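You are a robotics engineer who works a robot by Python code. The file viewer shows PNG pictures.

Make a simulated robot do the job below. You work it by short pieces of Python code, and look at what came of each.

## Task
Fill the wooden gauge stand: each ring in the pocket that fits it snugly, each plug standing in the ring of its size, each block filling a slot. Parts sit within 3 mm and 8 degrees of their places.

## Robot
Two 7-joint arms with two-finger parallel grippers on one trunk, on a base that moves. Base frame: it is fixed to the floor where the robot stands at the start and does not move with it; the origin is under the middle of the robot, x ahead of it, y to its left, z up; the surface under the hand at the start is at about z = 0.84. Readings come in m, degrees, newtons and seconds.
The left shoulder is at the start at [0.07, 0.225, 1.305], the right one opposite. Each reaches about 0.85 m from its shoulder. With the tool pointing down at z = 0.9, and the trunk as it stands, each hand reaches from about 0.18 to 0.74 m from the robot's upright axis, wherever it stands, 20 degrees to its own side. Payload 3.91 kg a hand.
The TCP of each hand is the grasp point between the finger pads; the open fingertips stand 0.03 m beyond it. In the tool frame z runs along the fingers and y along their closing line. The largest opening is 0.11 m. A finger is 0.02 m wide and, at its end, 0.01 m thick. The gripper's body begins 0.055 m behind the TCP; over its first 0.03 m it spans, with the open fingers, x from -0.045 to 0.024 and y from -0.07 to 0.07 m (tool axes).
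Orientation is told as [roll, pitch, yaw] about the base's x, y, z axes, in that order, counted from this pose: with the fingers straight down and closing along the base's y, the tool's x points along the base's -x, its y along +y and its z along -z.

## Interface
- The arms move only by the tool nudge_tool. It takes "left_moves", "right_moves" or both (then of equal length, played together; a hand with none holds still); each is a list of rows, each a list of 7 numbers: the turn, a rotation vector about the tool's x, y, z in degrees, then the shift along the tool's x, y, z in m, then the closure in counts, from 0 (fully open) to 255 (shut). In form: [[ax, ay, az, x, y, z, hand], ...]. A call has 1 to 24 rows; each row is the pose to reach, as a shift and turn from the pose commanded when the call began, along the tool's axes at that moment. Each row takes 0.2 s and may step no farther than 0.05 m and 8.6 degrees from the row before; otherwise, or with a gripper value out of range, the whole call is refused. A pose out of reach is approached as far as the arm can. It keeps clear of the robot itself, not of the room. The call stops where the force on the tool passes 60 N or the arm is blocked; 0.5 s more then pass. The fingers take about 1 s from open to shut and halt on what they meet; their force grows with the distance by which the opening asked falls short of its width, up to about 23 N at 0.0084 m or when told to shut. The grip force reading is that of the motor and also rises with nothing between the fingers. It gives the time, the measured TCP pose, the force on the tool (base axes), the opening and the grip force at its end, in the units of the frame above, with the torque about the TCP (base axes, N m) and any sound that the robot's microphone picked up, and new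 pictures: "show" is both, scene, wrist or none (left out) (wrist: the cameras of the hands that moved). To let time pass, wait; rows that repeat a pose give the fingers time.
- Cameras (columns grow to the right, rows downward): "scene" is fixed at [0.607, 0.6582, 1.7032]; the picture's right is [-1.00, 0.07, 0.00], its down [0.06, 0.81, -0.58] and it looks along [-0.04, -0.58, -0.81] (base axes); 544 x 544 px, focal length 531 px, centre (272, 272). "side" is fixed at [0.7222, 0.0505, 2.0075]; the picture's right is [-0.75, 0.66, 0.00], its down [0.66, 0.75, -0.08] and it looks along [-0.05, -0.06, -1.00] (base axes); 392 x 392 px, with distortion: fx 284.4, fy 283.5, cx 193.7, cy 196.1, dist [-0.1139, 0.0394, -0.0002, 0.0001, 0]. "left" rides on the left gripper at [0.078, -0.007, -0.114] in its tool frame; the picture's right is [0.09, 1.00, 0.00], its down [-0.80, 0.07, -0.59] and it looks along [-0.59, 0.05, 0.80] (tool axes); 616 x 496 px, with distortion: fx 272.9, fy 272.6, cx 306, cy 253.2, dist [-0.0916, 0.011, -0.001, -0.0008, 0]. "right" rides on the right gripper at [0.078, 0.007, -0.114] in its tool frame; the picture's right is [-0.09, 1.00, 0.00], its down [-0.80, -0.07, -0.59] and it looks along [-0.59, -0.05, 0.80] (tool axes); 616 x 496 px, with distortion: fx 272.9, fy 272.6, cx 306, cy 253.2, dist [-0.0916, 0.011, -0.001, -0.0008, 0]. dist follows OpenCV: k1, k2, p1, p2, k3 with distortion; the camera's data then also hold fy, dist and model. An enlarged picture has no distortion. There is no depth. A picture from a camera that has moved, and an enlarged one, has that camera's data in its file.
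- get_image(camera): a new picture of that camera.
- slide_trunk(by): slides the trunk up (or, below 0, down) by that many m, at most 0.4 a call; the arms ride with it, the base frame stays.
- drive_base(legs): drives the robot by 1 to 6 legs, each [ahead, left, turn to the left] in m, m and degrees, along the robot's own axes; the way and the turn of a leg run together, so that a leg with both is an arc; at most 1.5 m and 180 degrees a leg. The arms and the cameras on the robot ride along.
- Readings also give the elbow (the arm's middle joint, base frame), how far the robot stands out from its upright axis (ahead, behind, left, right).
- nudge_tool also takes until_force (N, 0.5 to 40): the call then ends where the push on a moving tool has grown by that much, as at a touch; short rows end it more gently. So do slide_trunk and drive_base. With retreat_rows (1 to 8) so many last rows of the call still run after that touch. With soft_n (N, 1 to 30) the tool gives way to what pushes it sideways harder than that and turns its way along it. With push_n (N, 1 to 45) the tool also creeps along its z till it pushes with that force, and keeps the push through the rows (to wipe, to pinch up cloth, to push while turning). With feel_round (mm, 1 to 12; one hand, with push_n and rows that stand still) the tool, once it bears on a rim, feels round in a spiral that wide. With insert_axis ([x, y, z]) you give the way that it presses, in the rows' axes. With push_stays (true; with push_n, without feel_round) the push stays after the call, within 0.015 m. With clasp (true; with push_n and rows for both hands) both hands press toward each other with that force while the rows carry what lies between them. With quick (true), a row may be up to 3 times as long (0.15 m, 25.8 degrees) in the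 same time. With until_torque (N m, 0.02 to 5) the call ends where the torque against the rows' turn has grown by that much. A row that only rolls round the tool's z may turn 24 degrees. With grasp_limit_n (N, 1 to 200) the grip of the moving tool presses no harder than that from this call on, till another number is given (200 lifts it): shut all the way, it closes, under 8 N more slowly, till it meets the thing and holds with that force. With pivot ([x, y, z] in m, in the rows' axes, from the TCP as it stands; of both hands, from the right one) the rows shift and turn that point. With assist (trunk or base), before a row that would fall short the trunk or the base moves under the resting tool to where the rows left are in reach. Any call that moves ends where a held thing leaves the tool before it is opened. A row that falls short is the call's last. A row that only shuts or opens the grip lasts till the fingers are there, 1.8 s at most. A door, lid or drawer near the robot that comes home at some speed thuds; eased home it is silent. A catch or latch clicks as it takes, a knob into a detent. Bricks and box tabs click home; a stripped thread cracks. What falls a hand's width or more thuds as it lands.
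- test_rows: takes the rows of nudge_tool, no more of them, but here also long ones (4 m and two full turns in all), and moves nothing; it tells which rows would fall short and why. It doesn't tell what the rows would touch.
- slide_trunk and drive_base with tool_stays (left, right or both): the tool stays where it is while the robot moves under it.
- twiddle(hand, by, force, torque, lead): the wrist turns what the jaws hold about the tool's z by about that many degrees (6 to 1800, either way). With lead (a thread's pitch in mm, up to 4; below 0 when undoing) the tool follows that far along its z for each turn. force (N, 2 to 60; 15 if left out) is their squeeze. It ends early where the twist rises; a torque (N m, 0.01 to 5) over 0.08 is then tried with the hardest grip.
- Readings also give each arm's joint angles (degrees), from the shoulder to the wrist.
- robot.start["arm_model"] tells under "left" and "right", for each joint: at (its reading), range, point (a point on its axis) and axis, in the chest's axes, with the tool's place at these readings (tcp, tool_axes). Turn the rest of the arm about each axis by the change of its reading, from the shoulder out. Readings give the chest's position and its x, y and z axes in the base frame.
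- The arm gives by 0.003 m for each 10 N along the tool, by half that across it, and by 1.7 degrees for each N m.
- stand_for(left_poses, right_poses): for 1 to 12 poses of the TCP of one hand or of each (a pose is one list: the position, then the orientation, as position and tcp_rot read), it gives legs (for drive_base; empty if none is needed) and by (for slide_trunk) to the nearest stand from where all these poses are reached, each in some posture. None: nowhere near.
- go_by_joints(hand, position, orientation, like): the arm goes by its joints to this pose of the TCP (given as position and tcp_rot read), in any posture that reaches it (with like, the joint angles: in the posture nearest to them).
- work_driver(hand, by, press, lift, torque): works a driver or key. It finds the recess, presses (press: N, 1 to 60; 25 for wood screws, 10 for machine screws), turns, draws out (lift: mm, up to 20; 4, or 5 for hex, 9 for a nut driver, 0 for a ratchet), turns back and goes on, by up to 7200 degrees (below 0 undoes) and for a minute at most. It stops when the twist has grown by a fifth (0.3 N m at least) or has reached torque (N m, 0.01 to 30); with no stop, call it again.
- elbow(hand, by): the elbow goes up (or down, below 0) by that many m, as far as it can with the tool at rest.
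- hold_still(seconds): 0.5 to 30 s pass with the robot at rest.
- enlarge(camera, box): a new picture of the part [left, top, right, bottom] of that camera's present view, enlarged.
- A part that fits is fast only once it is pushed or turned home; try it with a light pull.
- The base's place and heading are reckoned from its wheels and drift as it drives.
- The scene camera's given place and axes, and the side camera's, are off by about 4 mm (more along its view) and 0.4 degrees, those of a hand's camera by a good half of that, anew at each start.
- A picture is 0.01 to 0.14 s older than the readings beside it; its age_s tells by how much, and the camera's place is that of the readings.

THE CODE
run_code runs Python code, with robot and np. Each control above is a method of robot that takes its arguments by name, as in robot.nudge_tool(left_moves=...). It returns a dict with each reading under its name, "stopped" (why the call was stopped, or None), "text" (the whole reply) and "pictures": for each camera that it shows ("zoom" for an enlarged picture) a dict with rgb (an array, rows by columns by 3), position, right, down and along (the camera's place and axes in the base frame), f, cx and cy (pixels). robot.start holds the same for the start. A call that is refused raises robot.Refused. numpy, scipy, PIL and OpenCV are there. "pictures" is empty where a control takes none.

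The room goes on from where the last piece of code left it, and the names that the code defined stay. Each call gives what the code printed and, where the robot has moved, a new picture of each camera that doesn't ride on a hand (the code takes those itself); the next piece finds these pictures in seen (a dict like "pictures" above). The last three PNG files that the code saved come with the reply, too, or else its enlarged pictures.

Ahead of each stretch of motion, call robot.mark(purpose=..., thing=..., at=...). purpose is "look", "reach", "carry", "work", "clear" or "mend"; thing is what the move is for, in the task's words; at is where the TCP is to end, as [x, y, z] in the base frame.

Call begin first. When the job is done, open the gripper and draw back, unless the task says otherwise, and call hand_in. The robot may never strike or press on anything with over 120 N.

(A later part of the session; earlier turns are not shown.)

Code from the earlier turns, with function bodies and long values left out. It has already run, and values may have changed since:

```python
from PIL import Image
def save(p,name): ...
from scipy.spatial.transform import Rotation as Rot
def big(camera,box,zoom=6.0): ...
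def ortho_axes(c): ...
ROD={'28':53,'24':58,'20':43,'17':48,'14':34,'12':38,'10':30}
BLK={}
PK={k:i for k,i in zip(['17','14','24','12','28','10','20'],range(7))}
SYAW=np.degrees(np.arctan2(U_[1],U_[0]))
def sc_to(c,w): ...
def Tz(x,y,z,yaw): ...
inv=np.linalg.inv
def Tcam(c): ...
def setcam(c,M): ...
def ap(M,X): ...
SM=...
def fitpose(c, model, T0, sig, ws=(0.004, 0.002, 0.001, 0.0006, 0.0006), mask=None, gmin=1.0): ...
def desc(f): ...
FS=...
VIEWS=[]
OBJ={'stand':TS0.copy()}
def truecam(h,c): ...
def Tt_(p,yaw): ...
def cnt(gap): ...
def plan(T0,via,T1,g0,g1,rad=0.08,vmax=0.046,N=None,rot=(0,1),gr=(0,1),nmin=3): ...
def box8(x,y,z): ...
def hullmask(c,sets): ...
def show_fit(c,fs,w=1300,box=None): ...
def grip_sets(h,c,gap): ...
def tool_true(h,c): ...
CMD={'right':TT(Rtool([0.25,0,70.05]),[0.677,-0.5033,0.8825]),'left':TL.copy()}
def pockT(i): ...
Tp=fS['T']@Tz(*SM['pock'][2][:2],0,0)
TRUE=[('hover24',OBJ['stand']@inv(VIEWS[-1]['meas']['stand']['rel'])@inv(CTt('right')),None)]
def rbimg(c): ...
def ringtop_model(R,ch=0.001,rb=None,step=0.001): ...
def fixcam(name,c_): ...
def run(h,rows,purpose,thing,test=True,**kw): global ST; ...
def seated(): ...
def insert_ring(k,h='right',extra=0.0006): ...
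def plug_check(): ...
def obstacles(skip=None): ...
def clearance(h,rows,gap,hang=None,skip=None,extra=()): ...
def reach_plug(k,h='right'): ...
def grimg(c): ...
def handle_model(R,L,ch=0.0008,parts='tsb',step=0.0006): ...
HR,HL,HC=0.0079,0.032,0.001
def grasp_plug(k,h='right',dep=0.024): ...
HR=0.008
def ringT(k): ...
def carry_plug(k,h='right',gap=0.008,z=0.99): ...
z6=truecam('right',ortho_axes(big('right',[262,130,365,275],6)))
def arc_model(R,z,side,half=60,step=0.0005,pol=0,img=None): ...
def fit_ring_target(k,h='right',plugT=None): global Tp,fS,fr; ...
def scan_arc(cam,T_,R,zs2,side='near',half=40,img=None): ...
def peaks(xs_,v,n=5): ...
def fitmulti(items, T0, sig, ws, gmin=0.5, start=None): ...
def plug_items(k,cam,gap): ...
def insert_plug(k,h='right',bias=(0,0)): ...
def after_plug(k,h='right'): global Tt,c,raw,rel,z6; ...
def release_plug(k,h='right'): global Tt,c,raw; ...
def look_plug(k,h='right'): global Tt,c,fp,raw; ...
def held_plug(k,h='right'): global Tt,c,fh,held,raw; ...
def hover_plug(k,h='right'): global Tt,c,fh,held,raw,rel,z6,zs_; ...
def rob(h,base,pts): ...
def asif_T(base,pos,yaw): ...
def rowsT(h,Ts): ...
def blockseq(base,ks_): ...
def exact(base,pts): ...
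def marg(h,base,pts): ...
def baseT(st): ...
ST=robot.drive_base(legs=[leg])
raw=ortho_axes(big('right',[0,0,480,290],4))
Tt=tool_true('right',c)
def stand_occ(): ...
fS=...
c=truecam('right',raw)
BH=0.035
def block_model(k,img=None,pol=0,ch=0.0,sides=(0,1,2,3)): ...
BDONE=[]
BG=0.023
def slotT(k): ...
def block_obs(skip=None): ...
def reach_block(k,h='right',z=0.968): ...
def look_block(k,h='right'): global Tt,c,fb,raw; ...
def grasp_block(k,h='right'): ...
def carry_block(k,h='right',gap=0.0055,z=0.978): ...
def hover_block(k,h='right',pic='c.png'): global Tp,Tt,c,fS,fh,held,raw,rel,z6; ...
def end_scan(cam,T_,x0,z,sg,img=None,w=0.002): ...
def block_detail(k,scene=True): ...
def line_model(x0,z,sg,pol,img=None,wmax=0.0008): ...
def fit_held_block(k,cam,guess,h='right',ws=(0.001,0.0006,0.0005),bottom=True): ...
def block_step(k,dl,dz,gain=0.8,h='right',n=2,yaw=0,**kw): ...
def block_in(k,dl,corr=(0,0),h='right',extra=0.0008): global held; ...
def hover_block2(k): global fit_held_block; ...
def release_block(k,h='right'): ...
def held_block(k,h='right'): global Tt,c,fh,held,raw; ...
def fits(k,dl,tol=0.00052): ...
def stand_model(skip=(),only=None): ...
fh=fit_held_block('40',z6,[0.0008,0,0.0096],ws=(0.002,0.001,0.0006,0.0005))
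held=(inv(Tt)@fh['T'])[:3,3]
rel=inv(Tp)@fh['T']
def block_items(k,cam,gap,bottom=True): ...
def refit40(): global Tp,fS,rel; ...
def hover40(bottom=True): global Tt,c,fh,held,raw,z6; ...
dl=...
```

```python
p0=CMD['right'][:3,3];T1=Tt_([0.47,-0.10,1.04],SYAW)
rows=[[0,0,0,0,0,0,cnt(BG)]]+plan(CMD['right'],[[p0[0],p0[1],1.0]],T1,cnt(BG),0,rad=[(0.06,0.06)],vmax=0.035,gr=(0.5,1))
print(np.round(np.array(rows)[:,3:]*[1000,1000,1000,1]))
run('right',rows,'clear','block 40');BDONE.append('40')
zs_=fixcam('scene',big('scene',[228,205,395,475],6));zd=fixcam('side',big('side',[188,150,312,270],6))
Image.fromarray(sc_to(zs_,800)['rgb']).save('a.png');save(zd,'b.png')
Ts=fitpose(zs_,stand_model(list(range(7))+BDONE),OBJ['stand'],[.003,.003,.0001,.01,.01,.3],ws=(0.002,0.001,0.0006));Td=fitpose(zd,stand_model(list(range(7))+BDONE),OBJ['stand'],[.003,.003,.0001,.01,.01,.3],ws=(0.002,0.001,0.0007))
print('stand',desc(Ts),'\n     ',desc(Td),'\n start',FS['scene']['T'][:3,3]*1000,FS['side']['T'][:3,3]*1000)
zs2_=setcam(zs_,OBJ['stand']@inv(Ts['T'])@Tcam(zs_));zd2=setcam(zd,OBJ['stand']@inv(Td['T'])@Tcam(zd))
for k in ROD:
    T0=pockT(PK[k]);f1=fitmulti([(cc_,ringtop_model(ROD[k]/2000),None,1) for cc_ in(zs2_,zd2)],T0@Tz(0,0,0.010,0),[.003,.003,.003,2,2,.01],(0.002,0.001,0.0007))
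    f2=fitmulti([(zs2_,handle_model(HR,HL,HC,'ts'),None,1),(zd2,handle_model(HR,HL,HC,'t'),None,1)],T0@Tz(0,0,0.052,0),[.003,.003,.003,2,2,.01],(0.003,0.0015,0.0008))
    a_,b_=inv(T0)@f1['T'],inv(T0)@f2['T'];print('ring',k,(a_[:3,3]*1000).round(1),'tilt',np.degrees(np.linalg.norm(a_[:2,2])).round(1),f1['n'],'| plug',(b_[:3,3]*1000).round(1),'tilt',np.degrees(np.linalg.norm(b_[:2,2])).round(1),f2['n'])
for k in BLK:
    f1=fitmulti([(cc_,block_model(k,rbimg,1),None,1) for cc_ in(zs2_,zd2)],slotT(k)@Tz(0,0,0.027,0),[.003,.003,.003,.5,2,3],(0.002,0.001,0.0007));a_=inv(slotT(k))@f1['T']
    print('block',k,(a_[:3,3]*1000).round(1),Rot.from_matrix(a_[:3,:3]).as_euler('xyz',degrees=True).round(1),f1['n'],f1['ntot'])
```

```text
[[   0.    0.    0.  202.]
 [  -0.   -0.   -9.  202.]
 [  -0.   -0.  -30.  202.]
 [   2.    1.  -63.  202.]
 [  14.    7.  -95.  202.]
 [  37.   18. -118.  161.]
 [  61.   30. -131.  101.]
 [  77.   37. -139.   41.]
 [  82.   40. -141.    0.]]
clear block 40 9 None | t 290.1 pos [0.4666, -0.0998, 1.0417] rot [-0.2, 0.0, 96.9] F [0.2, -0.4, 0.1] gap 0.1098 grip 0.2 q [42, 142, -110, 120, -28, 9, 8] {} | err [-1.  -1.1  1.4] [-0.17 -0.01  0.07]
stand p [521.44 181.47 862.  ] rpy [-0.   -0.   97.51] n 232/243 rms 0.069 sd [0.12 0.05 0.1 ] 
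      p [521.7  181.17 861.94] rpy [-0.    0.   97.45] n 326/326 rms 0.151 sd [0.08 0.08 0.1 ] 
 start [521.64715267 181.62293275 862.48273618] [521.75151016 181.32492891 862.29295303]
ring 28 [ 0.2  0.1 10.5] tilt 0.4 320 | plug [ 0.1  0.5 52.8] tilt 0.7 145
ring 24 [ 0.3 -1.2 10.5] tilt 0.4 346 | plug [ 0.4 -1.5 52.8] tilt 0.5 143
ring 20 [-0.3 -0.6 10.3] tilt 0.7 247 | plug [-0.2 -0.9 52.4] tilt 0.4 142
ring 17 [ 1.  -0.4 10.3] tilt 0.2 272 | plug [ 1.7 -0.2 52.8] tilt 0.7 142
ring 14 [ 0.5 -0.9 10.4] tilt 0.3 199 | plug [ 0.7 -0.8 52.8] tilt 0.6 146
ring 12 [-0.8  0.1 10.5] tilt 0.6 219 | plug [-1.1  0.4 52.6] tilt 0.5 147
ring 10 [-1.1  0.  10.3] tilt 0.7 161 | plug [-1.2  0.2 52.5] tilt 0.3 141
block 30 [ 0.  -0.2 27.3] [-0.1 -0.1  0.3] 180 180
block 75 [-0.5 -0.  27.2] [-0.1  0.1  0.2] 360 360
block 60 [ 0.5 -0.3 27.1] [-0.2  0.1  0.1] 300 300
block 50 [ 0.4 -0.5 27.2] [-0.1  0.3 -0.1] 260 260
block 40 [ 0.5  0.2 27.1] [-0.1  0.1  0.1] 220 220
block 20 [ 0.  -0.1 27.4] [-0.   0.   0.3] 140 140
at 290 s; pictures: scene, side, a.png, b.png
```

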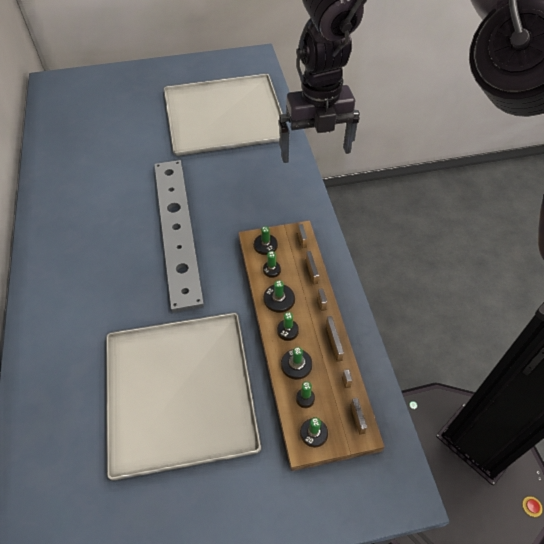

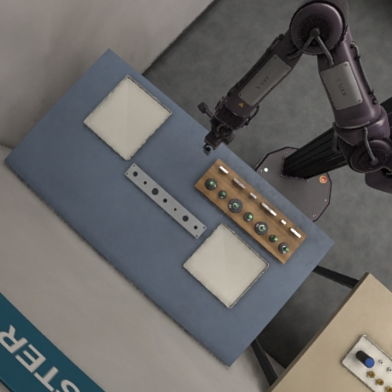

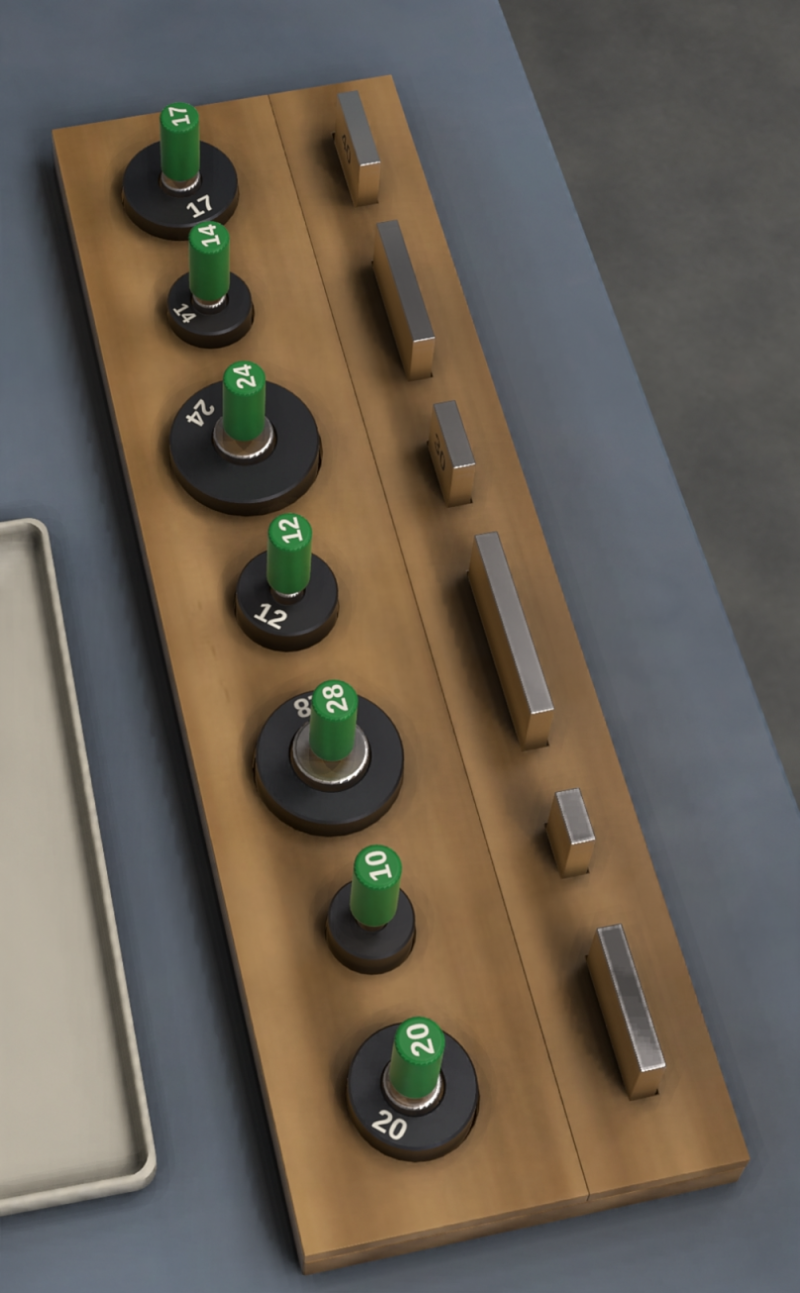

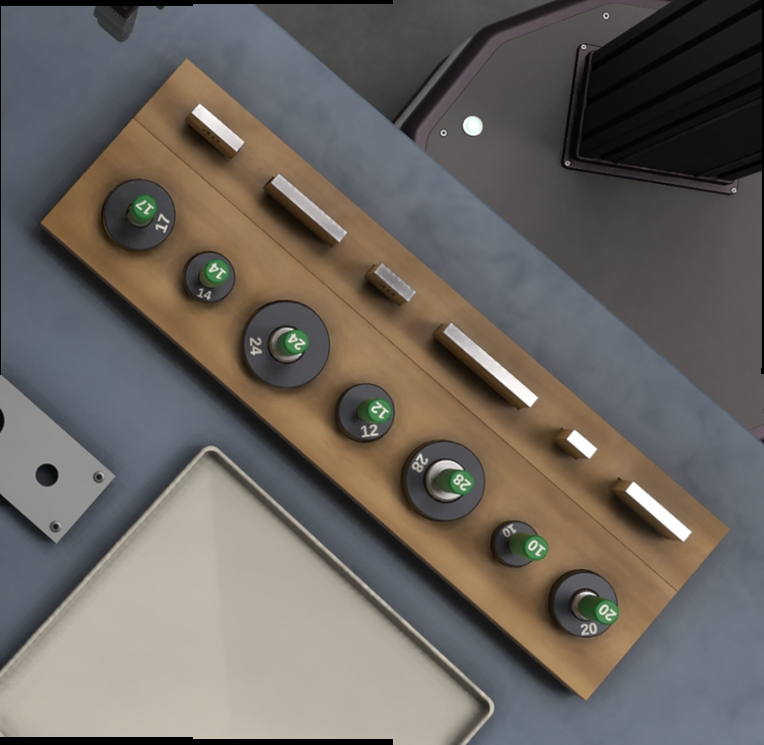

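Request:
hand_in()

```text
Handed in.
```

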